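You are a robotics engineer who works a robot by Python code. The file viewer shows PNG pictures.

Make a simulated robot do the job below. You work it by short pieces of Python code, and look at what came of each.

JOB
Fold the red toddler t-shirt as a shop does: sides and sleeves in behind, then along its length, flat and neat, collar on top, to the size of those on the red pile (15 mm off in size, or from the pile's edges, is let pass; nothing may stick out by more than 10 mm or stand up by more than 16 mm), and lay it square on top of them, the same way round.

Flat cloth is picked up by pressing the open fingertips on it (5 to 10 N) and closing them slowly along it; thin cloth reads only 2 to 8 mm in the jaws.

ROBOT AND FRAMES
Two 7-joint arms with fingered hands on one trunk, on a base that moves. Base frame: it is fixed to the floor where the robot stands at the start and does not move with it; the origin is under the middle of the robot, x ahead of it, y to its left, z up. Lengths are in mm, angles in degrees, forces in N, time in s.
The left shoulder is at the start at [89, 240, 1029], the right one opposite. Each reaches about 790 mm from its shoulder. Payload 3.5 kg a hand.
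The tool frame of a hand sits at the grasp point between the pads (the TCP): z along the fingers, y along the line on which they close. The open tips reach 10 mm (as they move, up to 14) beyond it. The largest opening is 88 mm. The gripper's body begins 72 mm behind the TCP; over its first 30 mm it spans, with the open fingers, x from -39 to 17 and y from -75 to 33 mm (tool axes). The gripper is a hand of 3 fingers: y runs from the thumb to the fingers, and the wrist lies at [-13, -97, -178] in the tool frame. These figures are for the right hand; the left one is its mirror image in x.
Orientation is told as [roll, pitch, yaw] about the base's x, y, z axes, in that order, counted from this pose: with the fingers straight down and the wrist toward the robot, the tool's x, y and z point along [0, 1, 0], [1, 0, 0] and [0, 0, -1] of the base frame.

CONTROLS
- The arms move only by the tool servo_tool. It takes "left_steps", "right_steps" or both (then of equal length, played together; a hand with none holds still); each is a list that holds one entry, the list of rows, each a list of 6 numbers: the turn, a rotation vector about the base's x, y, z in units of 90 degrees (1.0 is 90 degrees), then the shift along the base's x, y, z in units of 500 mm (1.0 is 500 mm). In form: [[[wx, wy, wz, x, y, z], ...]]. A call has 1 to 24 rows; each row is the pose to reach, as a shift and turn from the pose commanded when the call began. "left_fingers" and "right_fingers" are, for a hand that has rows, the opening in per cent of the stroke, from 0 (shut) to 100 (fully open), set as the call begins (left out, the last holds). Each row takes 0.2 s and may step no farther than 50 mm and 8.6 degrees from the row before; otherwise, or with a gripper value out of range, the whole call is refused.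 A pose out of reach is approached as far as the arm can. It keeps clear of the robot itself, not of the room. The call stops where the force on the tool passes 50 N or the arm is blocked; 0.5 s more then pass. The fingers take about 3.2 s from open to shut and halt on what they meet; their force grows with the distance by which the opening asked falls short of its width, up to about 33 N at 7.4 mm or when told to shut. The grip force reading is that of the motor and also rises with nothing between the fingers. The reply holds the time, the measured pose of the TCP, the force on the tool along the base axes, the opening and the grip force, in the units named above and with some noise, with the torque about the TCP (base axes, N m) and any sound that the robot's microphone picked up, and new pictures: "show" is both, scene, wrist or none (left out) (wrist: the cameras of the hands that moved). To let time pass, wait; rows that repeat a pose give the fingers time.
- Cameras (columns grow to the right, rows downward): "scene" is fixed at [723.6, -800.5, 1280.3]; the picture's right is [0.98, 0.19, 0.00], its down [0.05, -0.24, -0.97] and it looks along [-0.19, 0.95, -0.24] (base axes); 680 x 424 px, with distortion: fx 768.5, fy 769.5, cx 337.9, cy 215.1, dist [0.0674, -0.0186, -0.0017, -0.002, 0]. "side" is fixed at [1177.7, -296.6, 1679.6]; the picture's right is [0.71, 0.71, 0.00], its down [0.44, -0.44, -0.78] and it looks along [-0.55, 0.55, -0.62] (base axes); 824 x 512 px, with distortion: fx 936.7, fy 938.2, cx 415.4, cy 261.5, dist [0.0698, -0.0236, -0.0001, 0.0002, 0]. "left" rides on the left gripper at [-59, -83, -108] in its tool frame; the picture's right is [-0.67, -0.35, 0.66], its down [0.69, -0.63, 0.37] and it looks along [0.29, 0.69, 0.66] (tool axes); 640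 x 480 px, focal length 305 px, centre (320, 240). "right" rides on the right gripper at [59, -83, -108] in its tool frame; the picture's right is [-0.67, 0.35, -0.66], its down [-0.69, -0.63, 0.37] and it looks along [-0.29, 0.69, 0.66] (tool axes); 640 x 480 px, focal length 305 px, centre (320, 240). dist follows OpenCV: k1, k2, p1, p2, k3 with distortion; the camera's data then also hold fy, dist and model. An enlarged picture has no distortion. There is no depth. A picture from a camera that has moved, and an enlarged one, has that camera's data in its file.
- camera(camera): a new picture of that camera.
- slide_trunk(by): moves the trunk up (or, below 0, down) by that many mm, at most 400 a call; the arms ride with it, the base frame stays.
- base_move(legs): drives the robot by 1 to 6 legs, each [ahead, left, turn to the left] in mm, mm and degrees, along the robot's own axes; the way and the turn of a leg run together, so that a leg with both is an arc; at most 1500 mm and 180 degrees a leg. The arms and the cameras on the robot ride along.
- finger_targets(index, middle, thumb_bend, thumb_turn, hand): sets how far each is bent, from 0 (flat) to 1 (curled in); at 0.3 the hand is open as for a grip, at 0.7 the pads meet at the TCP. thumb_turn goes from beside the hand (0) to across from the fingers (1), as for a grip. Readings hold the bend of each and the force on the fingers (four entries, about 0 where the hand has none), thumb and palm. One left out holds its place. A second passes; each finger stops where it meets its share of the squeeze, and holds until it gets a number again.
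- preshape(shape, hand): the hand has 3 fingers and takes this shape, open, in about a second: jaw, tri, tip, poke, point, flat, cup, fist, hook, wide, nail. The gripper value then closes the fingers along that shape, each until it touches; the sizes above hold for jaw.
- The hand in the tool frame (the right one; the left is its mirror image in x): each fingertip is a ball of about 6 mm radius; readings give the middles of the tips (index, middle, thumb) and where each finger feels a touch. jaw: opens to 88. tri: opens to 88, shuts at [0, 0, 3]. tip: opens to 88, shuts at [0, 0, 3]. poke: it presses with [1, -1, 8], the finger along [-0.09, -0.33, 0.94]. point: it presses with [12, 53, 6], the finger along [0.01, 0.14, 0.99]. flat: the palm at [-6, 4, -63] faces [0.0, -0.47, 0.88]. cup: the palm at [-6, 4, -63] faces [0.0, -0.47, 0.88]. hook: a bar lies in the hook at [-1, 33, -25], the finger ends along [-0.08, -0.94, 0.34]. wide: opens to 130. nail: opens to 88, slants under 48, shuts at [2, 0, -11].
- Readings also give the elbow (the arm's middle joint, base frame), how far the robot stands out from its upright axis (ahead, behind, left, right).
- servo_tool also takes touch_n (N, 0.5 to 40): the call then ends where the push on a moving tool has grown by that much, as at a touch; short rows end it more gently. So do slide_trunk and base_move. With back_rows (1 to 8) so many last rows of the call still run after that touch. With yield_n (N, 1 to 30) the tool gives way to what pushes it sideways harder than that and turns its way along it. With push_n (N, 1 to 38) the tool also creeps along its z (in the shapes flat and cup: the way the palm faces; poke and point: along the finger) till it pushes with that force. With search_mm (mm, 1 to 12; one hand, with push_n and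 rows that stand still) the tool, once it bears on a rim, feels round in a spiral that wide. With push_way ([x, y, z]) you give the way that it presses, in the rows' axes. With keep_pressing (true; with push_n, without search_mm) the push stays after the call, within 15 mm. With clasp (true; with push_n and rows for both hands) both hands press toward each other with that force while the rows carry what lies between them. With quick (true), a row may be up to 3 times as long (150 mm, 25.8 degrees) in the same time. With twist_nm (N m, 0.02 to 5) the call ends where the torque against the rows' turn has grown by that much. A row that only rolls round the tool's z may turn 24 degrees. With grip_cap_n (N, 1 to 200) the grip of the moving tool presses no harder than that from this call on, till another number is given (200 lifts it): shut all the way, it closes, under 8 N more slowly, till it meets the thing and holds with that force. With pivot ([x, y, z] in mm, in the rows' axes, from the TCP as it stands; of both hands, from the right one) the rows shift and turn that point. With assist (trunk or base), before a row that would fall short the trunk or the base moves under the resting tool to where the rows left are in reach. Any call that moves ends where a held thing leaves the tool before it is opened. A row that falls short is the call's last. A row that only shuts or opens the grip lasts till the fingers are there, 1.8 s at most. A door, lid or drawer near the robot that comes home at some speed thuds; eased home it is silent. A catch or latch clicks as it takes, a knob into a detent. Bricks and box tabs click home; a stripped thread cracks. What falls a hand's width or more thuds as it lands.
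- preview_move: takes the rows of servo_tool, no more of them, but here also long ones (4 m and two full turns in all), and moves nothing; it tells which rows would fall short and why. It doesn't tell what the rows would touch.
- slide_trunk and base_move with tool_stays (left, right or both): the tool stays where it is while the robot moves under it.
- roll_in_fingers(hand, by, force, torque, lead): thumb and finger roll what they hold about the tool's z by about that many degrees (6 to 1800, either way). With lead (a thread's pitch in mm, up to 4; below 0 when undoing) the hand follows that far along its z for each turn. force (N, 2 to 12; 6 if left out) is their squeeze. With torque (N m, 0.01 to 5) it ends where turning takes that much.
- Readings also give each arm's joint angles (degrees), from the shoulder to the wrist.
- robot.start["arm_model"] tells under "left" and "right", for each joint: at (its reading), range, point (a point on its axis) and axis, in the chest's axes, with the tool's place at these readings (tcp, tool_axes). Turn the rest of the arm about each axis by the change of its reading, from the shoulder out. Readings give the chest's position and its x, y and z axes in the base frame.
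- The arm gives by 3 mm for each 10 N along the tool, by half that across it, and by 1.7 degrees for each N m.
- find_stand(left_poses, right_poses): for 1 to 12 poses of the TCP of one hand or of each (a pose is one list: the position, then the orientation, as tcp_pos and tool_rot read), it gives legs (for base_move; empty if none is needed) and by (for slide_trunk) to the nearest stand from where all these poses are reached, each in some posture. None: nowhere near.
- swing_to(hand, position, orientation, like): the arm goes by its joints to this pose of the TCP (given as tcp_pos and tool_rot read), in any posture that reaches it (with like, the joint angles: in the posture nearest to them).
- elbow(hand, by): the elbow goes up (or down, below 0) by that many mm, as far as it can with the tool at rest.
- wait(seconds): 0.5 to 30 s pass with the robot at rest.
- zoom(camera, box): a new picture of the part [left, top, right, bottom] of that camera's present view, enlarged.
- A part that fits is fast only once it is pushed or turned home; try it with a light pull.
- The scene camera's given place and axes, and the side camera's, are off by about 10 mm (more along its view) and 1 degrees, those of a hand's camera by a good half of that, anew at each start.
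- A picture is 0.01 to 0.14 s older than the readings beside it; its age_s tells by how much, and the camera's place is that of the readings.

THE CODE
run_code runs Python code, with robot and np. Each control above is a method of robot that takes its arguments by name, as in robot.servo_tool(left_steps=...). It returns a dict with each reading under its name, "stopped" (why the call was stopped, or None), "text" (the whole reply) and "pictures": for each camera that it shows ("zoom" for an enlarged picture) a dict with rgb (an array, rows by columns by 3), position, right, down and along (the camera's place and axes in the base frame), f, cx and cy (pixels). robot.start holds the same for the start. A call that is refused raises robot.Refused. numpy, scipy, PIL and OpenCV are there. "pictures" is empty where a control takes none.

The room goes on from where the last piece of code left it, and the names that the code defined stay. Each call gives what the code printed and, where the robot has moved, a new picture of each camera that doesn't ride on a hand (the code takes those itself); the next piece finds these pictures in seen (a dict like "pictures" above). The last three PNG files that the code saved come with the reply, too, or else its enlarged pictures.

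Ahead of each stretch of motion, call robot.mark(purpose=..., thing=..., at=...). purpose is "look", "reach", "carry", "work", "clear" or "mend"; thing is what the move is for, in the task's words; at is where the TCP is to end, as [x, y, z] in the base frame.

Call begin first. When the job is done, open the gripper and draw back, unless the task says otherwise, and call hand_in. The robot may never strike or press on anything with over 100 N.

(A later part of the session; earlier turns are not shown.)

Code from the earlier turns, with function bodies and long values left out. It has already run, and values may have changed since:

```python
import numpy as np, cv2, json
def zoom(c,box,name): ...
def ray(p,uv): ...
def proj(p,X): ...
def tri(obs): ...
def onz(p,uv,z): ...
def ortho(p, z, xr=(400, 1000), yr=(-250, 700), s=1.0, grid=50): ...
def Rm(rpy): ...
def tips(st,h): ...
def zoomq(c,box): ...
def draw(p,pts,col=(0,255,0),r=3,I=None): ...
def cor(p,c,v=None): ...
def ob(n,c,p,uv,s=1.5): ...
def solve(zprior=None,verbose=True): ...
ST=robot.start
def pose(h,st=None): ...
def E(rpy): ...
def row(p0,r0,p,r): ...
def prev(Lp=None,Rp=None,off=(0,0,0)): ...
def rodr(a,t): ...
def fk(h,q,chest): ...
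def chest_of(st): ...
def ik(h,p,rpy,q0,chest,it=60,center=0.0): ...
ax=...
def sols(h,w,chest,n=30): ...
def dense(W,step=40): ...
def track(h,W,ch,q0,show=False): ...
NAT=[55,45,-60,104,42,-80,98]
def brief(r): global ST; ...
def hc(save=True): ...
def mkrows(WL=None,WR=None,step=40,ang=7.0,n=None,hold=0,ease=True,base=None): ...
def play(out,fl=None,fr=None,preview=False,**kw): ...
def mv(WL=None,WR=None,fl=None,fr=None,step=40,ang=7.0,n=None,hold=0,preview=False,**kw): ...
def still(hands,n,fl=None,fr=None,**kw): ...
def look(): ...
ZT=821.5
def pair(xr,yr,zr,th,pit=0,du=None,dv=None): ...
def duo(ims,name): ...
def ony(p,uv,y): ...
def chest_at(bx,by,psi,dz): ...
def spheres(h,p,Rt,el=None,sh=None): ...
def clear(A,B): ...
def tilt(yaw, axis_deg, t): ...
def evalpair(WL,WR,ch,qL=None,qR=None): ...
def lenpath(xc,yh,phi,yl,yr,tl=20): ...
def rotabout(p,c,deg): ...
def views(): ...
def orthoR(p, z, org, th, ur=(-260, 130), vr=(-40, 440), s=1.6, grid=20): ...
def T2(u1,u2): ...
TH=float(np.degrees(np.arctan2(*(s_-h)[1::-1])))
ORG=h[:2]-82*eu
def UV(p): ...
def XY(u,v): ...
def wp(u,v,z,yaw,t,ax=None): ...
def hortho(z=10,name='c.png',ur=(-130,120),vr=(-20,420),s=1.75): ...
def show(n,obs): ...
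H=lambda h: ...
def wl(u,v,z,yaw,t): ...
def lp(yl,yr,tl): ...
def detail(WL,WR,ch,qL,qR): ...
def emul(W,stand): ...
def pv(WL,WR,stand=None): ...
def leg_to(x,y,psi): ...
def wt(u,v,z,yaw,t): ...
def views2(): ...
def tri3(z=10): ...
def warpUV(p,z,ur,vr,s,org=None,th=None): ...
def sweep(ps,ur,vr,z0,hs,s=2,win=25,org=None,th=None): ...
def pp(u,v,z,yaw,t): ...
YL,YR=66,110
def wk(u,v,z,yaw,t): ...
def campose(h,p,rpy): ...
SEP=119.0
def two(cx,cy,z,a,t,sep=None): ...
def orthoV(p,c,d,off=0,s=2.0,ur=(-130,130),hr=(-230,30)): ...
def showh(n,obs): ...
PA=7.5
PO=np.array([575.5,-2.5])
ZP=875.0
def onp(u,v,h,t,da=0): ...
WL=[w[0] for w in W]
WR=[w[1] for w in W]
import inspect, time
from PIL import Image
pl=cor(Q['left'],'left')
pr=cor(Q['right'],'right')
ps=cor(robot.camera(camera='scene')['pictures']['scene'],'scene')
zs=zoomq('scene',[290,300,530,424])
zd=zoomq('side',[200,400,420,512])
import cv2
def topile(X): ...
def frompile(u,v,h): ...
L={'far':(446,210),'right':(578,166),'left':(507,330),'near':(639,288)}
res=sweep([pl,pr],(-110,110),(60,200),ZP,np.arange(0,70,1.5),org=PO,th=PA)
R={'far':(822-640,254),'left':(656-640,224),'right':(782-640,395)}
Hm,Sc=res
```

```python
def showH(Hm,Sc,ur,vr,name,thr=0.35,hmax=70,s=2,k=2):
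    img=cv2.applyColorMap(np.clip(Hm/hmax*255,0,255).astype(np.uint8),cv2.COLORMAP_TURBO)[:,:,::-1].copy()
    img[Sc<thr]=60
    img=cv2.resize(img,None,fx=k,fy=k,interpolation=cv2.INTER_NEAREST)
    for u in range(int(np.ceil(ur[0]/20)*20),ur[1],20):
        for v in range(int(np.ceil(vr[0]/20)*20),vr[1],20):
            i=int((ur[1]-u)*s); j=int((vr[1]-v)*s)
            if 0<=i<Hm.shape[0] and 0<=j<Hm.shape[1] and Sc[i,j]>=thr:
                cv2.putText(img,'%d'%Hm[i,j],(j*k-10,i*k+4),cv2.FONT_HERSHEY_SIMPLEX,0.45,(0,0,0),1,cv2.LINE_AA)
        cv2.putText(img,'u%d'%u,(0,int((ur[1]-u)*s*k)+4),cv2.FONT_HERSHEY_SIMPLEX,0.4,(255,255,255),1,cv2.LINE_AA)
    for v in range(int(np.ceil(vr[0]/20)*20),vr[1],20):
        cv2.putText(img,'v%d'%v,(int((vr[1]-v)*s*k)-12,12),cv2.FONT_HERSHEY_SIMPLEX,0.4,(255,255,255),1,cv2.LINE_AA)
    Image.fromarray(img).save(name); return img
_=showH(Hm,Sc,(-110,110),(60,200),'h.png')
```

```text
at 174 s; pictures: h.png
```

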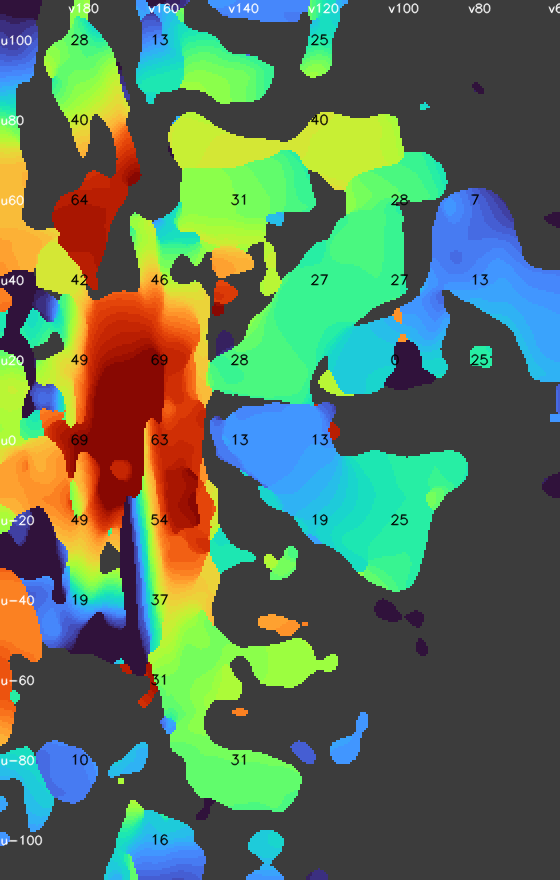

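```python
def woodmask(rgb):
    hsv=cv2.cvtColor(cv2.GaussianBlur(rgb,(3,3),0),cv2.COLOR_RGB2HSV).astype(float)
    return (hsv[...,0]>9)&(hsv[...,0]<24)&(hsv[...,1]>75)&(hsv[...,2]>60)
def projN(p,X):
    d=X-np.array(p['position']); x=d@np.array(p['right']); y=d@np.array(p['down']); z=d@np.array(p['along'])
    x=x/z; y=y/z
    if p.get('dist') is not None:
        k1,k2,p1,p2,k3=p['dist']; r2=x*x+y*y; c=1+k1*r2+k2*r2*r2+k3*r2**3
        x,y=x*c+2*p1*x*y+p2*(r2+2*x*x), y*c+p1*(r2+2*y*y)+2*p2*x*y
    return p['cx']+p['f']*x, p['cy']+p.get('fy',p['f'])*y, z
def gridpile(U,V,Hh):
    a=np.radians(PA); return np.stack([PO[0]+U*np.sin(a)+V*np.cos(a), PO[1]-U*np.cos(a)+V*np.sin(a), ZP+Hh],-1)
def hull(ps,secs,name,axis='v',rng=(-130,130),hr=(-55,75),s=2,cols=3):
    ms=[woodmask(p['rgb']) for p in ps]; tiles=[]
    for c in secs:
        A,Hh=np.meshgrid(np.arange(rng[0],rng[1],1/s),np.arange(hr[1],hr[0],-1/s))
        X=gridpile(A,np.full_like(A,c),Hh) if axis=='v' else gridpile(np.full_like(A,c),A,Hh)
        keep=np.ones(A.shape,bool); img=np.full(A.shape+(3,),255,np.uint8); edges=[]
        for p,m in zip(ps,ms):
            x,y,z=projN(p,X); ok=(z>0)&(x>=0)&(y>=0)&(x<m.shape[1]-1)&(y<m.shape[0]-1)
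            e=np.zeros(A.shape,bool); e[ok]=m[np.round(y[ok]).astype(int),np.round(x[ok]).astype(int)]; keep&=~e
            edges.append(cv2.morphologyEx(e.astype(np.uint8),cv2.MORPH_GRADIENT,np.ones((2,2)))>0)
        img[keep]=(240,170,170)
        for e,col in zip(edges,[(0,0,255),(0,160,0),(200,0,200),(0,160,160),(200,120,0),(0,0,0),(120,120,0),(255,0,0)]*3): img[e]=col
        for a in range(int(np.ceil(rng[0]/20)*20),rng[1],20):
            j=int((a-rng[0])*s); img[:,j]=(img[:,j]*0.8).astype(np.uint8); cv2.putText(img,str(a),(j-12,img.shape[0]-3),0,0.33,(0,0,0),1,cv2.LINE_AA)
        for h in range(-40,hr[1],20):
            i=int((hr[1]-h)*s); img[i]=(img[i]*(0.5 if h==0 else 0.8)).astype(np.uint8); cv2.putText(img,str(h),(0,i),0,0.33,(0,0,0),1,cv2.LINE_AA)
        cv2.putText(img,'%s=%d'%(axis,c),(img.shape[1]//2-20,14),0,0.5,(0,0,0),1,cv2.LINE_AA); img[:,-1]=0; img[-1]=0
        tiles.append(img)
    while len(tiles)%cols: tiles.append(np.zeros_like(tiles[0]))
    Image.fromarray(np.vstack([np.hstack(tiles[i:i+cols]) for i in range(0,len(tiles),cols)])).save(name)
print({k:(v if k!='rgb' else 0) for k,v in ps.items()}); print({k:(v if k!='rgb' else 0) for k,v in zs.items()})
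X=frompile(-30,90,30); print(proj(ps,X),projN(ps,X),proj(zs,X),projN(zs,X))
hull([pl,pr,zs,zd],[10,30,60,90,120,150],'h.png')
```

```text
{'position': array([ 730.330887  , -798.51757748, 1280.18547534]), 'right': array([0.98250561, 0.18572569, 0.01373627]), 'down': array([ 0.05564986, -0.22240266, -0.97336537]), 'along': array([-0.17772398,  0.95710136, -0.22884747]), 'f': 768.5, 'cx': 337.9, 'cy': 215.1, 'fy': 769.5, 'dist': array([ 0.0674, -0.0186, -0.0017, -0.002 ,  0.    ]), 'model': 'radial', 'age_s': 0.039, 'rgb': 0}
{'position': array([ 723.6, -800.5, 1280.3]), 'right': array([0.9812, 0.193 , 0.    ]), 'down': array([ 0.0464, -0.2359, -0.9707]), 'along': array([-0.1873,  0.9524, -0.2404]), 'f': 2183.1, 'cx': 135.8, 'cy': -185.0, 'age_s': 0.039, 'rgb': 0}
[408.08645672 365.05617289] (np.float64(408.086456715274), np.float64(365.0561728852123), np.float64(899.7953391065863)) [378.96779547 210.57885444] (np.float64(378.9677954724665), np.float64(210.57885444476636), np.float64(901.5128363174126))
at 174 s; pictures: h.png
```

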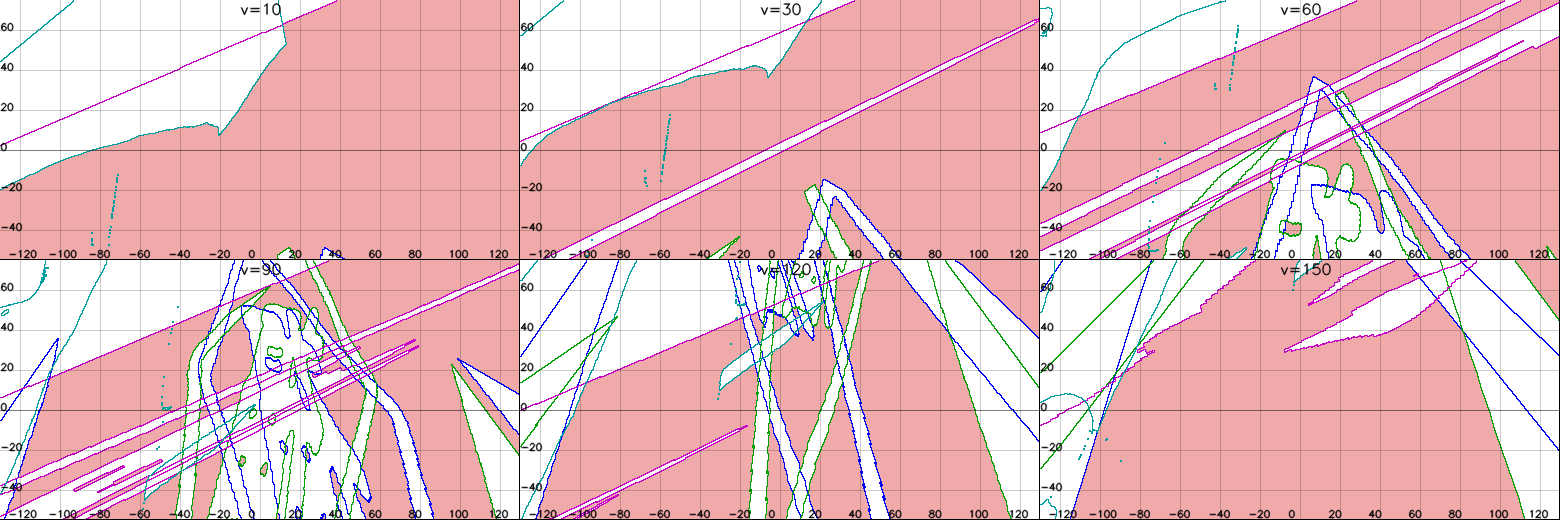

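```python
from scipy import ndimage as ndi
def woodmask(rgb):
    hsv=cv2.cvtColor(cv2.GaussianBlur(rgb,(3,3),0),cv2.COLOR_RGB2HSV).astype(float)
    m=(hsv[...,0]>9)&(hsv[...,0]<24)&(hsv[...,1]>75)&(hsv[...,2]>60)
    red=((hsv[...,0]<=9)|(hsv[...,0]>168))&(hsv[...,1]>70)
    lab,n=ndi.label(m); out=np.zeros_like(m)
    for i in range(1,n+1):
        c=lab==i
        if c.sum()<150: continue
        ring=ndi.binary_dilation(c,iterations=3)&~c
        if red[ring].mean()>0.8: continue
        out|=c
    return out
zs_=cor(zs,'scene'); zd_=cor(zd,'side')
hull([pl,pr,zs_,zd_],[10,30,60,90,120,150],'h.png')
duo([orthoR(p,ZP+20,PO,PA,(-140,130),(-50,220),2.5) for p in (zs_,zd_)],'o.png')
```

```text
at 174 s; pictures: h.png, o.png
```

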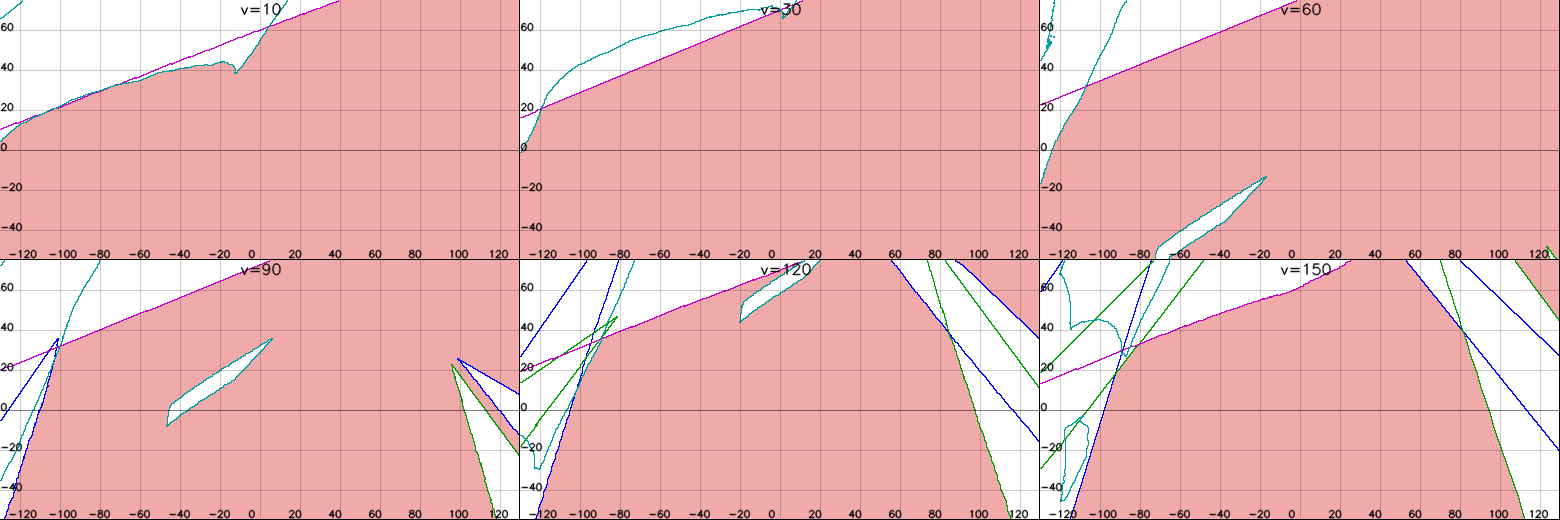

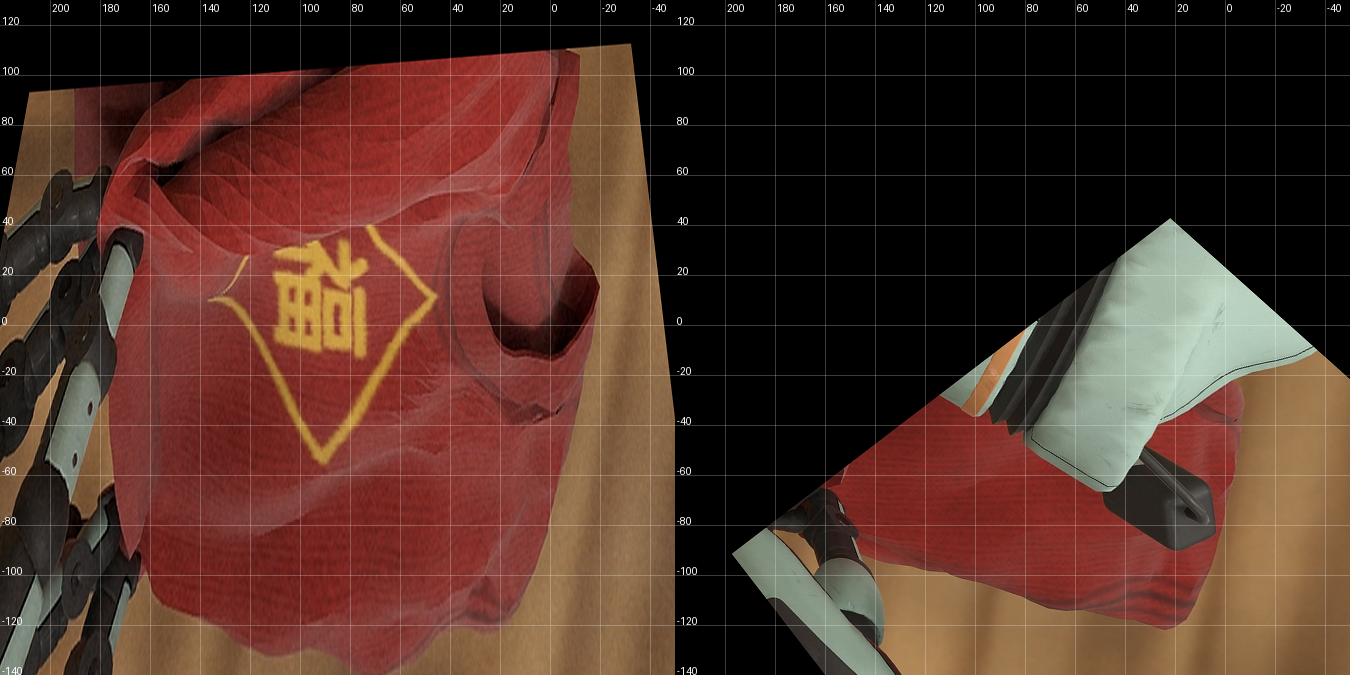

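```python
print(ORG,TH,SEP,YL,YR)
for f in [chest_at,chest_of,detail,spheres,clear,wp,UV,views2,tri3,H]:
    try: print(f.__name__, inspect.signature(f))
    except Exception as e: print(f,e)
sd=cor(robot.camera(camera='side')['pictures']['side'],'side')
duo([ortho(sd,ZT,(380,1000),(-50,720),1.0),ortho(ps,ZT,(380,1000),(-50,720),1.0)],'o.png')
print(two(600,300,900,0,0),two(600,300,900,0,20),two(600,300,900,0,-20))
print(chest_of(ST)); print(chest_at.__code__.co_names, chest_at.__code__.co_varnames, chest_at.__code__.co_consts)
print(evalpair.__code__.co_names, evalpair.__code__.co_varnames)
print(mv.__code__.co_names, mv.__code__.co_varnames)
```

```text
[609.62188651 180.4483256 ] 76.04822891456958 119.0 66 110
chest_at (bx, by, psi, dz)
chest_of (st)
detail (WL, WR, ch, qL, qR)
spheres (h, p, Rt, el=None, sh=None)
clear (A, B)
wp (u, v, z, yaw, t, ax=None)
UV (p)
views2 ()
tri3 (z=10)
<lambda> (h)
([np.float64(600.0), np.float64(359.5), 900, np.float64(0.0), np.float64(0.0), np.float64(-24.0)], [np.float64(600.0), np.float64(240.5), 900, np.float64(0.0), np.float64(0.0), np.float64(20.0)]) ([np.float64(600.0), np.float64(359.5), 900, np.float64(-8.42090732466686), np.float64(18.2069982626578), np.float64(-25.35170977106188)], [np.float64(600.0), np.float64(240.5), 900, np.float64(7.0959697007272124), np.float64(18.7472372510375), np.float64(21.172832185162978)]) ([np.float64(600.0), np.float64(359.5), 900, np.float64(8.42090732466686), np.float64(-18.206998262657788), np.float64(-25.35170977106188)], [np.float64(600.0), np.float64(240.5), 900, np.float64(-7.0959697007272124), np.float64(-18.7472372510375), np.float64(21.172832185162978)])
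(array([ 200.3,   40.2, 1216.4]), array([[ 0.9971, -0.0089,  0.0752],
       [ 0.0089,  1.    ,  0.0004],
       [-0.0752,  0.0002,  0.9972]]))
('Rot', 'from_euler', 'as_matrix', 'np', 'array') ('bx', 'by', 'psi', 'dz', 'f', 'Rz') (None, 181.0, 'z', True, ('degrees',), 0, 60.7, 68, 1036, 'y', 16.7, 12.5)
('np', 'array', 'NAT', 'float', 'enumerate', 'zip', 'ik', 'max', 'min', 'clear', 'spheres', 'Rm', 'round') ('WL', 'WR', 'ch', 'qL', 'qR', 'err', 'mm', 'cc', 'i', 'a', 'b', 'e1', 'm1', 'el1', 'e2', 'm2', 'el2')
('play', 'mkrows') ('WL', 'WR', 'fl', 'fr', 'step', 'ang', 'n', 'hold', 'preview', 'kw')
at 174 s; pictures: o.png
```

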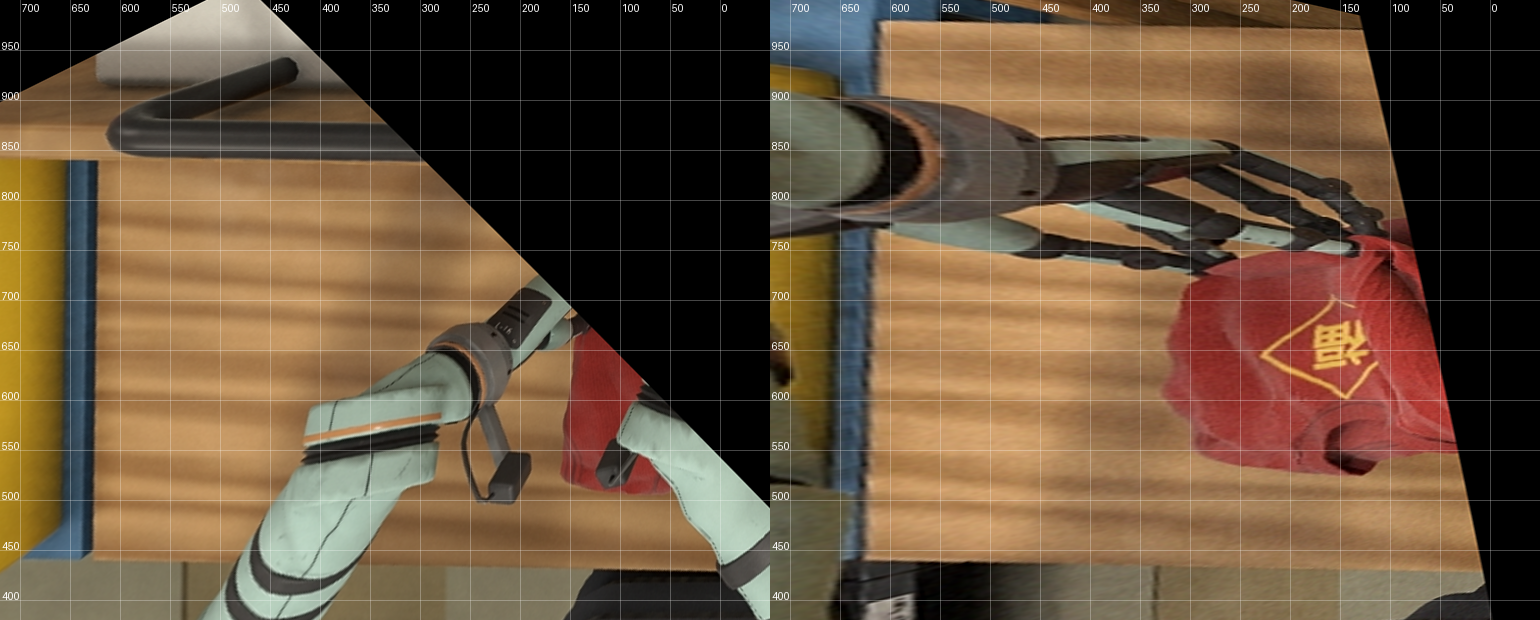

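```python
import itertools
qL0=np.array(ST['left_joint angles'] if 'left_joint angles' in ST else ST['left_joint_angles']); print([k for k in ST.keys()][:40])
def sfr(F,th,u,v): 
    a=np.radians(th); return F[0]+u*np.sin(a)+v*np.cos(a), F[1]-u*np.cos(a)+v*np.sin(a)
def pair(F,th,v,h,t,u=0,sep=None,da=0):
    x,y=sfr(F,th,u,v); return two(x,y,ZT+10+h,th+da,t,sep)
KEY=[(215,215,0),(130,130,-10),(0,12,-20),(175,10,10),(100,140,5),(0,170,0),(-110,120,-10),(-185,10,-15),(185,0,5),(120,130,5),(20,225,0)]
t0=time.time()
P=[pair((640,360),45,*k) for k in KEY]
print(evalpair([p[0] for p in P],[p[1] for p in P],chest_at(188,185,34,181)), time.time()-t0)
print(NAT)
```

```text
['stopped', 'text', 't', 'left_tcp_pos', 'left_tool_rot', 'left_contact_force', 'left_ft_torque', 'left_width', 'left_gripper_force', 'left_shape', 'left_bend', 'left_finger forces', 'left_fingertips', 'left_joint angles', 'left_elbow', 'right_tcp_pos', 'right_tool_rot', 'right_contact_force', 'right_ft_torque', 'right_width', 'right_gripper_force', 'right_shape', 'right_bend', 'right_finger forces', 'right_fingertips', 'right_joint angles', 'right_elbow', "left joints allow a turn about the tool's z of", "right joints allow a turn about the tool's z of", 'trunk travel left (down, up)', 'robot x, y, heading', 'stands out', 'chest position', 'chest axes', 'pictures']
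(1896, 0, -72) 0.11334967613220215
[55, 45, -60, 104, 42, -80, 98]
at 174 s; pictures: none, as the robot has not moved
```

```python
print(chest_at(204.6,42.8,0.6,181)); 
print(evalpair(WL,WR,chest_of(ST)), evalpair(WL,WR,chest_at(204.6,42.8,0.6,181)))
for p in P: print(np.round(p[0]),np.round(p[1]),evalpair([p[0]],[p[1]],chest_at(188,185,34,181)))
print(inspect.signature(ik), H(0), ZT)
```

```text
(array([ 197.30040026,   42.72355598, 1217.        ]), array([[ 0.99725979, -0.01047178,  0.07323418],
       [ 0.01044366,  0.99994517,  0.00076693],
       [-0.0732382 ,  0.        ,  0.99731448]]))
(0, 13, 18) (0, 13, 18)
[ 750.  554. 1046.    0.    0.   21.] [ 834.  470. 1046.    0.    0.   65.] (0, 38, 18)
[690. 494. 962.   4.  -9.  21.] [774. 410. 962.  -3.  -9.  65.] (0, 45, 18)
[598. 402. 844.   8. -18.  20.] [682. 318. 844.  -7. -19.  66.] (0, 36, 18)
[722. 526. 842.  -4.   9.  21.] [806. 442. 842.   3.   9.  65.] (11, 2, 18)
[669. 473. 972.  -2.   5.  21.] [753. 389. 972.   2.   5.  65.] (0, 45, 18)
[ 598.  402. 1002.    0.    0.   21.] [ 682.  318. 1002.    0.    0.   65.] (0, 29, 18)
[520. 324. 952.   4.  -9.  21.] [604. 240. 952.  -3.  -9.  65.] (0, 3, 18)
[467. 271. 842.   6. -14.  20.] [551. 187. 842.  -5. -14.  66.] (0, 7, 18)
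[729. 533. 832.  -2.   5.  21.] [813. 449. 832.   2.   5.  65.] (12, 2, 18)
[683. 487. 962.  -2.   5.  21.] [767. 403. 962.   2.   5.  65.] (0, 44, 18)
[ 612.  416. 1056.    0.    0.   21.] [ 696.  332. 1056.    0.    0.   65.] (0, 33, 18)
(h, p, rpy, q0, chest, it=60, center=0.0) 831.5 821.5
at 174 s; pictures: none, as the robot has not moved
```

```python
def score(F,th,st,dz,KEY=KEY):
    ch=chest_at(*st,dz); e=0;m=99;c=99; far=0; near=1e9
    for k in KEY:
        a,b=pair(F,th,*k); r=evalpair([a],[b],ch); e=max(e,r[0]); m=min(m,r[1]); c=min(c,r[2])
        if e>3: break
    return e,m,c
out=[]; t0=time.time()
for th in (35,50,65):
  for Fx in (600,630,660):
    F=(Fx,350)
    xs=[sfr(F,th,u,v)[0] for u in (-110,110) for v in (-205,205)]
    if min(xs)<440: continue
    for psi in (20,34,45):
      for by in (100,150,200,250):
        for dz in (181,110):
          st=(188 if psi<40 else 180,by,psi)
          e,m,c=score(F,th,st,dz)
          if e<=1: out.append((m,th,F,st,dz,c))
out.sort(key=lambda o:-o[0]); print(time.time()-t0)
for o in out[:25]: print(o)
```

```text
3.688441276550293
(3, 65, (630, 350), (180, 100, 45), 110, 18)
at 174 s; pictures: none, as the robot has not moved
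```

```python
KEY2=[(215,215,0),(0,12,-15),(175,10,5),(0,160,0),(-100,110,0),(-150,60,0),(-185,10,0),(185,0,0),(40,220,0)]
def row(F,th,st,dz,KEY=KEY2):
    ch=chest_at(*st,dz); return [evalpair(*[[q] for q in pair(F,th,*k)],ch)[:2] for k in KEY]
out=[]
for th in (35,45,55,65,75):
  for Fx in (570,600,630,660):
    F=(Fx,350)
    xs=[sfr(F,th,u,v)[0] for u in (-105,105) for v in (-200,200)]
    if min(xs)<438: continue
    for psi in (20,34,45,55):
      for by in (50,100,150,200,250):
        for dz in (181,120,60):
          st=(188 if psi<40 else 180,by,psi)
          e,m,c=score(F,th,st,dz,KEY2)
          if e<=1: out.append((m,th,F,st,dz,c))
out.sort(key=lambda o:-o[0])
for o in out[:20]: print(o, row(o[2],o[1],o[3],o[4]))
```

```text
(10, 65, (630, 350), (180, 150, 45), 181, 18) [(0, 34), (0, 22), (0, 22), (0, 29), (0, 16), (0, 13), (0, 10), (0, 20), (0, 33)]
(8, 55, (660, 350), (188, 250, 34), 181, 18) [(0, 36), (0, 21), (0, 25), (0, 28), (0, 15), (0, 11), (0, 8), (0, 24), (0, 32)]
(8, 75, (600, 350), (180, 50, 55), 120, 18) [(0, 36), (0, 26), (0, 30), (0, 30), (0, 13), (0, 8), (0, 8), (0, 30), (0, 34)]
(8, 75, (630, 350), (180, 50, 55), 120, 18) [(0, 17), (0, 22), (0, 16), (0, 28), (0, 18), (0, 13), (0, 8), (0, 14), (0, 31)]
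(6, 65, (630, 350), (180, 100, 45), 120, 18) [(0, 29), (0, 31), (0, 35), (0, 32), (0, 13), (0, 6), (0, 6), (0, 35), (0, 36)]
(6, 65, (660, 350), (180, 150, 45), 120, 18) [(0, 32), (0, 21), (0, 26), (0, 28), (0, 14), (0, 9), (0, 6), (0, 25), (0, 31)]
(5, 75, (600, 350), (180, 100, 55), 181, 18) [(0, 31), (0, 18), (0, 19), (0, 25), (0, 15), (0, 9), (0, 5), (0, 17), (0, 29)]
(4, 65, (630, 350), (188, 200, 34), 181, 18) [(0, 38), (0, 25), (0, 23), (0, 25), (0, 4), (0, 9), (0, 8), (0, 22), (0, 28)]
(3, 65, (630, 350), (180, 150, 45), 120, 18) [(0, 39), (0, 24), (0, 33), (0, 25), (0, 8), (0, 3), (0, 4), (0, 33), (0, 30)]
(3, 75, (600, 350), (180, 150, 45), 181, 18) [(0, 45), (0, 20), (0, 36), (0, 24), (0, 6), (0, 5), (0, 3), (0, 34), (0, 27)]
(2, 55, (660, 350), (188, 200, 34), 120, 18) [(0, 44), (0, 29), (0, 39), (0, 28), (0, 9), (0, 2), (0, 4), (0, 38), (0, 30)]
(2, 65, (630, 350), (180, 200, 45), 181, 18) [(0, 32), (0, 15), (0, 21), (0, 23), (0, 12), (0, 5), (0, 2), (0, 20), (0, 27)]
(2, 65, (660, 350), (180, 100, 45), 60, 18) [(0, 21), (0, 27), (0, 36), (0, 29), (0, 13), (0, 5), (0, 2), (0, 36), (0, 30)]
(2, 75, (630, 350), (180, 100, 45), 120, 18) [(0, 9), (0, 25), (0, 26), (0, 27), (0, 9), (0, 2), (0, 4), (0, 28), (0, 28)]
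(1, 55, (660, 350), (188, 250, 34), 120, 18) [(0, 40), (0, 22), (0, 34), (0, 23), (0, 7), (0, 1), (0, 3), (0, 34), (0, 29)]
(1, 65, (630, 350), (188, 150, 34), 120, 18) [(0, 24), (0, 28), (0, 33), (0, 22), (0, 1), (0, 3), (0, 8), (0, 34), (0, 28)]
(1, 75, (600, 350), (180, 100, 55), 120, 18) [(0, 36), (0, 20), (0, 30), (0, 23), (0, 7), (0, 1), (0, 2), (0, 30), (0, 29)]
(0, 75, (600, 350), (180, 100, 45), 120, 18) [(0, 37), (0, 27), (0, 42), (0, 22), (0, 3), (0, 0), (0, 4), (0, 43), (0, 28)]
(0, 75, (630, 350), (180, 150, 45), 181, 18) [(0, 36), (0, 16), (0, 17), (0, 25), (0, 12), (0, 4), (0, 0), (0, 12), (0, 29)]
(0, 75, (630, 350), (180, 100, 55), 120, 18) [(0, 29), (0, 16), (0, 23), (0, 23), (0, 13), (0, 5), (0, 0), (0, 22), (0, 27)]
at 174 s; pictures: none, as the robot has not moved
```

```python
out=[]
for th in (45,50,55):
  for Fx in (645,660,675,690):
    F=(Fx,360)
    for psi in (25,30,35,40):
      for by in (200,230,260,290):
          st=(188,by,psi)
          e,m,c=score(F,th,st,181,KEY2)
          if e<=1: out.append((m,th,F,st,181,c))
out.sort(key=lambda o:-o[0])
for o in out[:12]: print(o, [m for e,m in row(o[2],o[1],o[3],o[4])])
```

```text
(12, 50, (645, 360), (188, 260, 25), 181, 18) [36, 32, 19, 30, 12, 12, 14, 17, 32]
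(12, 50, (660, 360), (188, 290, 25), 181, 18) [38, 27, 25, 30, 17, 14, 12, 23, 32]
(12, 55, (660, 360), (188, 230, 35), 181, 18) [36, 25, 25, 31, 15, 13, 12, 23, 35]
(11, 50, (660, 360), (188, 260, 30), 181, 18) [39, 27, 29, 31, 14, 11, 13, 28, 38]
(11, 55, (645, 360), (188, 260, 30), 181, 18) [45, 26, 35, 28, 12, 12, 11, 34, 30]
(11, 55, (645, 360), (188, 200, 35), 181, 18) [35, 30, 19, 32, 15, 11, 13, 17, 41]
(10, 45, (660, 360), (188, 290, 25), 181, 18) [42, 30, 31, 30, 13, 10, 12, 30, 38]
(10, 50, (645, 360), (188, 230, 30), 181, 18) [38, 33, 25, 31, 13, 10, 11, 24, 39]
(10, 50, (660, 360), (188, 290, 30), 181, 18) [37, 23, 26, 28, 13, 11, 10, 25, 33]
(10, 55, (645, 360), (188, 230, 35), 181, 18) [40, 26, 30, 29, 12, 10, 12, 28, 36]
(10, 55, (660, 360), (188, 260, 30), 181, 18) [38, 24, 24, 30, 18, 13, 10, 23, 32]
(9, 45, (660, 360), (188, 230, 30), 181, 18) [34, 35, 16, 31, 13, 9, 11, 13, 40]
at 174 s; pictures: none, as the robot has not moved
```

```python
F2=(662,350); T2=45; stand2=(188,280,25)
LAY2=[(140,268,0),(215,235,-12),(225,190,-17),(190,177,-18),(148,150,-18),(90,103,-18),(40,55,-18),(8,24,-18),(0,14,-18)]
P2=[pair(F2,T2,*k) for k in LAY2]; WL2=[p[0] for p in P2]; WR2=[p[1] for p in P2]
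print([evalpair([a],[b],chest_at(*stand2,181)) for a,b in P2])
print(row(F2,T2,stand2,181))
cl,cr=emul(WL2[:1],stand2),emul(WR2[:1],stand2)
print(np.round(cl),np.round(cr),topile(cl[0][:3]),topile(cr[0][:3]),leg_to(*stand2))
UP=[onp(0,160,80,28),onp(0,140,140,20),onp(5,150,195,10,8)]
UL=[p[0] for p in UP]+list(cl); UR=[p[1] for p in UP]+list(cr)
print(evalpair(UL,UR,chest_of(ST),ST['left_joint angles'],ST['right_joint angles']))
pv(UL,UR); pv(WL2,WR2,stand2)
```

```text
[(0, 45, 18), (0, 44, 18), (0, 42, 18), (0, 42, 18), (0, 41, 18), (0, 37, 18), (0, 33, 18), (0, 30, 18), (0, 29, 18)]
[(0, 41), (0, 29), (0, 29), (0, 31), (0, 14), (0, 10), (0, 13), (0, 28), (0, 39)]
[[ 775.   16. 1100.    0.    0.   -3.]] [[ 817.  -96. 1100.    0.    0.   41.]] [  7.9 200.5 224.5] [123.8 227.4 224.5] [36.61774647233994, 236.66997387396202, 24.4]
(0, 33, 18)
Traceback (most recent call last):
  File "code98", line 11, in <module>
    pv(UL,UR); pv(WL2,WR2,stand2)
    ~~^^^^^^^
  File "code58", line 11, in pv
    if WL: kw['left_steps']=[[row(*pose('left'),w[:3],w[3:]) for w in WL]]
                              ~~~^^^^^^^^^^^^^^^^^^^^^^^^^^^
  File "code96", line 3, in row
    ch=chest_at(*st,dz); return [evalpair(*[[q] for q in pair(F,th,*k)],ch)[:2] for k in KEY]
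  File "code41", line 3, in chest_at
    f=dz/181.;Rz=Rot.from_euler('z',psi,degrees=True).as_matrix()
      ~~^~~~~
TypeError: unsupported operand type(s) for /: 'list' and 'float'
at 174 s; pictures: none, as the robot has not moved
```

```python
rowscore=row
import dis,types
print(pose('left'))
def names(co):
    s=set(co.co_names)
    for c in co.co_consts:
        if isinstance(c,types.CodeType): s|=names(c)
    return s
G=globals()
for n,f in list(G.items()):
    if isinstance(f,types.FunctionType) and f.__code__.co_filename.startswith('code') and int(f.__code__.co_filename[4:])<80:
        print(n,f.__code__.co_filename,[(k,type(G[k]).__name__) for k in names(f.__code__) if k in G and not isinstance(G[k],types.ModuleType)])
```

```text
(array([744.2,  79.9, 910.5]), array([-15. ,  29.7, -20.5]))
zoom code2 [('zoom', 'function'), ('robot', 'Robot')]
ray code3 []
proj code3 []
tri code3 [('ray', 'function'), ('solve', 'function')]
onz code3 [('ray', 'function')]
ortho code4 [('proj', 'function')]
Rm code5 [('R0', 'ndarray'), ('Rot', 'type')]
tips code5 [('Rm', 'function'), ('T', 'ndarray')]
zoomq code5 [('zoom', 'function'), ('robot', 'Robot')]
draw code5 [('proj', 'function')]
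cor code7 [('Rot', 'type'), ('CORR', 'dict'), ('T', 'ndarray')]
ob code7 [('OBS', 'dict')]
solve code7 [('FIX', 'dict'), ('cor', 'function'), ('x', 'tuple'), ('PLANE', 'dict'), ('least_squares', 'function'), ('proj', 'function'), ('CAMS', 'list'), ('CORR', 'dict'), ('OBS', 'dict'), ('tri', 'function')]
pose code9 [('ST', 'dict')]
E code9 [('Rot', 'type')]
prev code9 [('pose', 'function'), ('row', 'function'), ('robot', 'Robot')]
rodr code10 []
fk code10 [('rodr', 'function'), ('AM', 'dict'), ('T', 'ndarray')]
chest_of code10 [('T', 'ndarray')]
ik code10 [('Rot', 'type'), ('Rm', 'function'), ('AM', 'dict'), ('fk', 'function'), ('T', 'ndarray')]
sols code10 [('rng', 'Generator'), ('AM', 'dict'), ('ik', 'function'), ('T', 'ndarray')]
dense code11 []
track code11 [('ik', 'function'), ('dense', 'function')]
brief code13 [('ST', 'dict')]
hc code16 [('robot', 'Robot')]
mkrows code17 [('PchipInterpolator', 'type'), ('pose', 'function'), ('E', 'function')]
play code17 [('robot', 'Robot'), ('pose', 'function'), ('row', 'function'), ('brief', 'function')]
mv code17 [('mkrows', 'function'), ('play', 'function')]
still code17 [('robot', 'Robot'), ('brief', 'function')]
look code17 [('zoomq', 'function'), ('hc', 'function')]
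duo code20 []
views code44 [('duo', 'function'), ('zoomq', 'function'), ('cor', 'function')]
ony code32 [('ray', 'function')]
chest_at code41 [('Rot', 'type')]
spheres code41 [('CAPS', 'list')]
clear code41 []
tilt code41 [('Rot', 'type'), ('E', 'function')]
evalpair code41 [('spheres', 'function'), ('Rm', 'function'), ('ik', 'function'), ('NAT', 'list'), ('clear', 'function')]
lenpath code41 [('tilt', 'function')]
rotabout code44 []
orthoR code45 [('proj', 'function')]
UV code45 [('eu', 'ndarray'), ('ev', 'ndarray'), ('ORG', 'ndarray')]
XY code45 [('eu', 'ndarray'), ('ev', 'ndarray'), ('ORG', 'ndarray')]
wp code46 [('tilt', 'function'), ('XY', 'function'), ('PH', 'float')]
hortho code47 [('duo', 'function'), ('ZT', 'float'), ('Q', 'dict'), ('ORG', 'ndarray'), ('TH', 'float'), ('cor', 'function'), ('orthoR', 'function')]
show code51 [('ZT', 'float'), ('UV', 'function'), ('tri', 'function')]
H code52 [('ZT', 'float')]
wl code56 [('TH', 'float'), ('wp', 'function')]
lp code56 [('wl', 'function')]
detail code57 [('spheres', 'function'), ('Rm', 'function'), ('ik', 'function'), ('T', 'ndarray'), ('clear', 'function')]
emul code58 [('rotabout', 'function'), ('ST', 'dict'), ('E', 'function')]
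pv code58 [('pose', 'function'), ('row', 'function'), ('robot', 'Robot'), ('emul', 'function')]
leg_to code59 [('rotabout', 'function'), ('ST', 'dict'), ('solve', 'function')]
wt code60 [('PH', 'float'), ('wp', 'function')]
views2 code65 [('duo', 'function'), ('zoomq', 'function'), ('cor', 'function')]
tri3 code65 [('duo', 'function'), ('zb', 'dict'), ('ZT', 'float'), ('Q', 'dict'), ('ORG', 'ndarray'), ('TH', 'float'), ('cor', 'function'), ('orthoR', 'function')]
warpUV code67 [('ORG', 'ndarray'), ('TH', 'float'), ('gaussian_filter', 'function'), ('proj', 'function')]
sweep code67 [('warpUV', 'function'), ('uniform_filter', 'function'), ('gaussian_filter', 'function')]
pp code71 [('PO', 'ndarray'), ('pb', 'ndarray'), ('pa', 'ndarray'), ('tilt', 'function'), ('PA', 'float')]
wk code71 [('TH', 'float'), ('wp', 'function')]
campose code72 [('cor', 'function'), ('T', 'ndarray'), ('robot', 'Robot'), ('Rm', 'function')]
two code76 [('YR', 'int'), ('SEP', 'float'), ('YL', 'int'), ('tilt', 'function')]
orthoV code77 [('proj', 'function')]
showh code78 [('d41', 'ndarray'), ('cc', 'ndarray'), ('n41', 'ndarray'), ('tri', 'function')]
onp code79 [('PO', 'ndarray'), ('ZP', 'float'), ('two', 'function'), ('pb', 'ndarray'), ('pa', 'ndarray'), ('PA', 'float')]
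f code52 [('ZT', 'float')]
at 174 s; pictures: none, as the robot has not moved
```

```python
print(type(E([10,20,30])), E([10,20,30]).as_euler('xyz',degrees=True))
def row(p0,r0,p,r):
    w=(E(r)*E(r0).inv()).as_rotvec()/(np.pi/2); d=(np.array(p,float)-np.array(p0,float))/500.
    return [float(v) for v in w]+[float(v) for v in d]
print([ (i.opname,i.argrepr) for i in dis.get_instructions(play)][:90])
o=mkrows(UL,UR); print(type(o), {k:np.round(np.array(v)[[0,-1]],1) for k,v in o.items()} if isinstance(o,dict) else o)
print(pv(UL,UR)); print(pv(WL2,WR2,stand2))
```

```text
<class 'scipy.spatial.transform._rotation.Rotation'> [10. 20. 30.]
[('RESUME', ''), ('LOAD_GLOBAL', 'len + NULL'), ('LOAD_GLOBAL', 'next + NULL'), ('LOAD_GLOBAL', 'iter + NULL'), ('LOAD_FAST', 'out'), ('LOAD_ATTR', 'values + NULL|self'), ('CALL', ''), ('CALL', ''), ('CALL', ''), ('CALL', ''), ('STORE_FAST', 'N'), ('LOAD_CONST', '0'), ('STORE_FAST_LOAD_FAST', 'k, out'), ('GET_ITER', ''), ('LOAD_FAST_AND_CLEAR', 'h'), ('SWAP', ''), ('BUILD_MAP', ''), ('SWAP', ''), ('GET_ITER', ''), ('FOR_ITER', 'to L2'), ('STORE_FAST_LOAD_FAST', 'h, h'), ('LOAD_GLOBAL', 'pose + NULL'), ('LOAD_FAST', 'h'), ('CALL', ''), ('MAP_ADD', ''), ('JUMP_BACKWARD', 'to L1'), ('END_FOR', ''), ('POP_TOP', ''), ('STORE_FAST', 'base'), ('STORE_FAST', 'h'), ('LOAD_GLOBAL', 'int + NULL'), ('LOAD_GLOBAL', 'np'), ('LOAD_ATTR', 'ceil + NULL|self'), ('LOAD_FAST', 'N'), ('LOAD_CONST', '24'), ('BINARY_OP', '/'), ('CALL', ''), ('CALL', ''), ('STORE_FAST', 'nch'), ('LOAD_GLOBAL', 'int + NULL'), ('LOAD_GLOBAL', 'np'), ('LOAD_ATTR', 'ceil + NULL|self'), ('LOAD_FAST_LOAD_FAST', 'N, nch'), ('BINARY_OP', '/'), ('CALL', ''), ('CALL', ''), ('STORE_FAST', 'sz'), ('LOAD_FAST_LOAD_FAST', 'k, N'), ('COMPARE_OP', 'bool(<)'), ('EXTENDED_ARG', ''), ('POP_JUMP_IF_FALSE',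 'to L18'), ('LOAD_GLOBAL', 'dict + NULL'), ('LOAD_FAST', 'kw'), ('CALL', ''), ('STORE_FAST', 'a'), ('LOAD_FAST', 'out'), ('LOAD_ATTR', 'items + NULL|self'), ('CALL', ''), ('GET_ITER', ''), ('FOR_ITER', 'to L7'), ('UNPACK_SEQUENCE', ''), ('STORE_FAST_STORE_FAST', 'h, B'), ('LOAD_FAST_LOAD_FAST', 'B, k'), ('LOAD_FAST_LOAD_FAST', 'k, sz'), ('BINARY_OP', '+'), ('BINARY_SLICE', ''), ('GET_ITER', ''), ('LOAD_FAST_AND_CLEAR', 'w'), ('SWAP', ''), ('BUILD_LIST', ''), ('SWAP', ''), ('GET_ITER', ''), ('FOR_ITER', 'to L6'), ('STORE_FAST', 'w'), ('LOAD_GLOBAL', 'row + NULL'), ('BUILD_LIST', ''), ('LOAD_FAST_LOAD_FAST', 'base, h'), ('BINARY_SUBSCR', ''), ('LIST_EXTEND', ''), ('LOAD_FAST', 'w'), ('LOAD_CONST', 'None'), ('LOAD_CONST', '3'), ('BINARY_SLICE', ''), ('LIST_APPEND', ''), ('LOAD_FAST', 'w'), ('LOAD_CONST', '3'), ('LOAD_CONST', 'None'), ('BINARY_SLICE', ''), ('LIST_APPEND', ''), ('CALL_INTRINSIC_1', 'INTRINSIC_LIST_TO_TUPLE')]
<class 'dict'> {'left': array([[ 738.3,   79. ,  924.5,  -14.1,   28.4,  -20.1],
       [ 775.3,   15.8, 1099.5,   -0. ,    0. ,   -3.4]]), 'right': array([[ 753.8,  -39.1,  924.8,   11.9,   29.5,   30.6],
       [ 817.2,  -95.6, 1099.5,    0. ,    0. ,   40.6]])}
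['every row is in reach']
None
['every row is in reach']
None
at 174 s; pictures: scene, side
```

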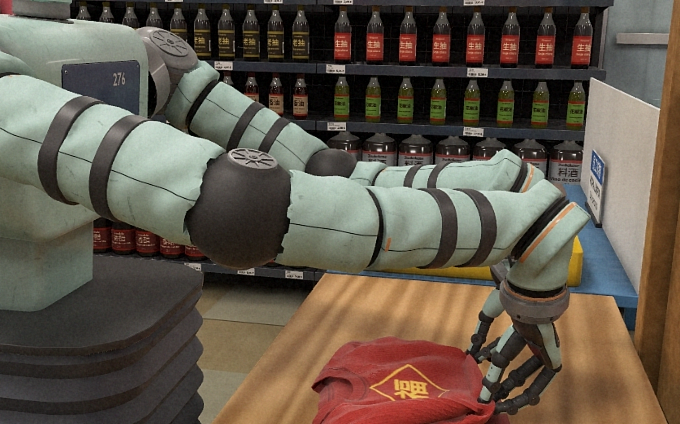

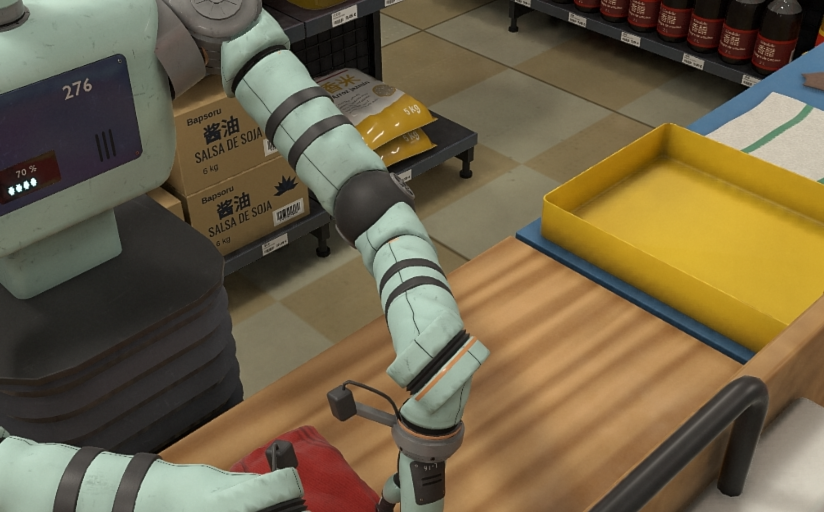

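```python
UP=[onp(0,160,80,28),onp(3,142,140,20,3),onp(12,150,195,10,8),onp(25,175,226,0,12.5)]
UL=[p[0] for p in UP]; UR=[p[1] for p in UP]
print(evalpair(UL,UR,chest_of(ST),ST['left_joint angles'],ST['right_joint angles']))
x_,y_=sfr(F2,T2,0,0)
robot.mark(purpose='mend', thing='red toddler t-shirt (side folds sprang open)', at=[x_,y_,846])
r=mv(UL,UR,step=22,ang=4)
if r['stopped'] is None:
    r=robot.base_move(legs=[leg_to(*stand2)]); brief(r); print(ST['robot x, y, heading'])
Q=look()
```

```text
(0, 32, 18)
t 177.3 stopped: None
left [732.4, 51.2, 1101.0] [0.0, 0.1, -4.1] F [0.0, -1.9, 0.1] w 0.0 g 14.4 ff [0.0, 0.0, 0.1, 0.0, 0.0, 0.1] q [  72.   21.  -38.   96.   83. -133.  104.]
right [772.6, -61.4, 1101.3] [0.1, -0.1, 40.0] F [0.8, 1.2, 0.2] w 0.0 g 14.7 ff [0.0, 0.0, 0.1, 0.1, 0.0, 0.0] q [ 76.  50. -50.  92.  99. -82.  39.]
  > left joints allow a turn about the tool's z of: [140.0, -80.0]
  > right joints allow a turn about the tool's z of: [70.0, -90.0]
t 179.7 stopped: None
left [663.1, 509.2, 1100.9] [-0.1, 0.2, 20.4] F [1.0, -1.4, 0.4] w 0.0 g 14.9 ff [0.0, 0.0, 0.0, 0.0, 0.1, 0.0] q [  72.   21.  -38.   96.   83. -133.  104.]
right [746.0, 423.4, 1101.2] [0.0, 0.1, 64.6] F [-0.9, 2.7, 0.4] w 0.0 g 15.3 ff [0.0, 0.0, 0.0, 0.0, 0.1, 0.1] q [ 76.  50. -51.  92.  99. -82.  39.]
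[190.3, 280.8, 25.0]
at 180 s; pictures: scene, side, tips.png, hands.png
```

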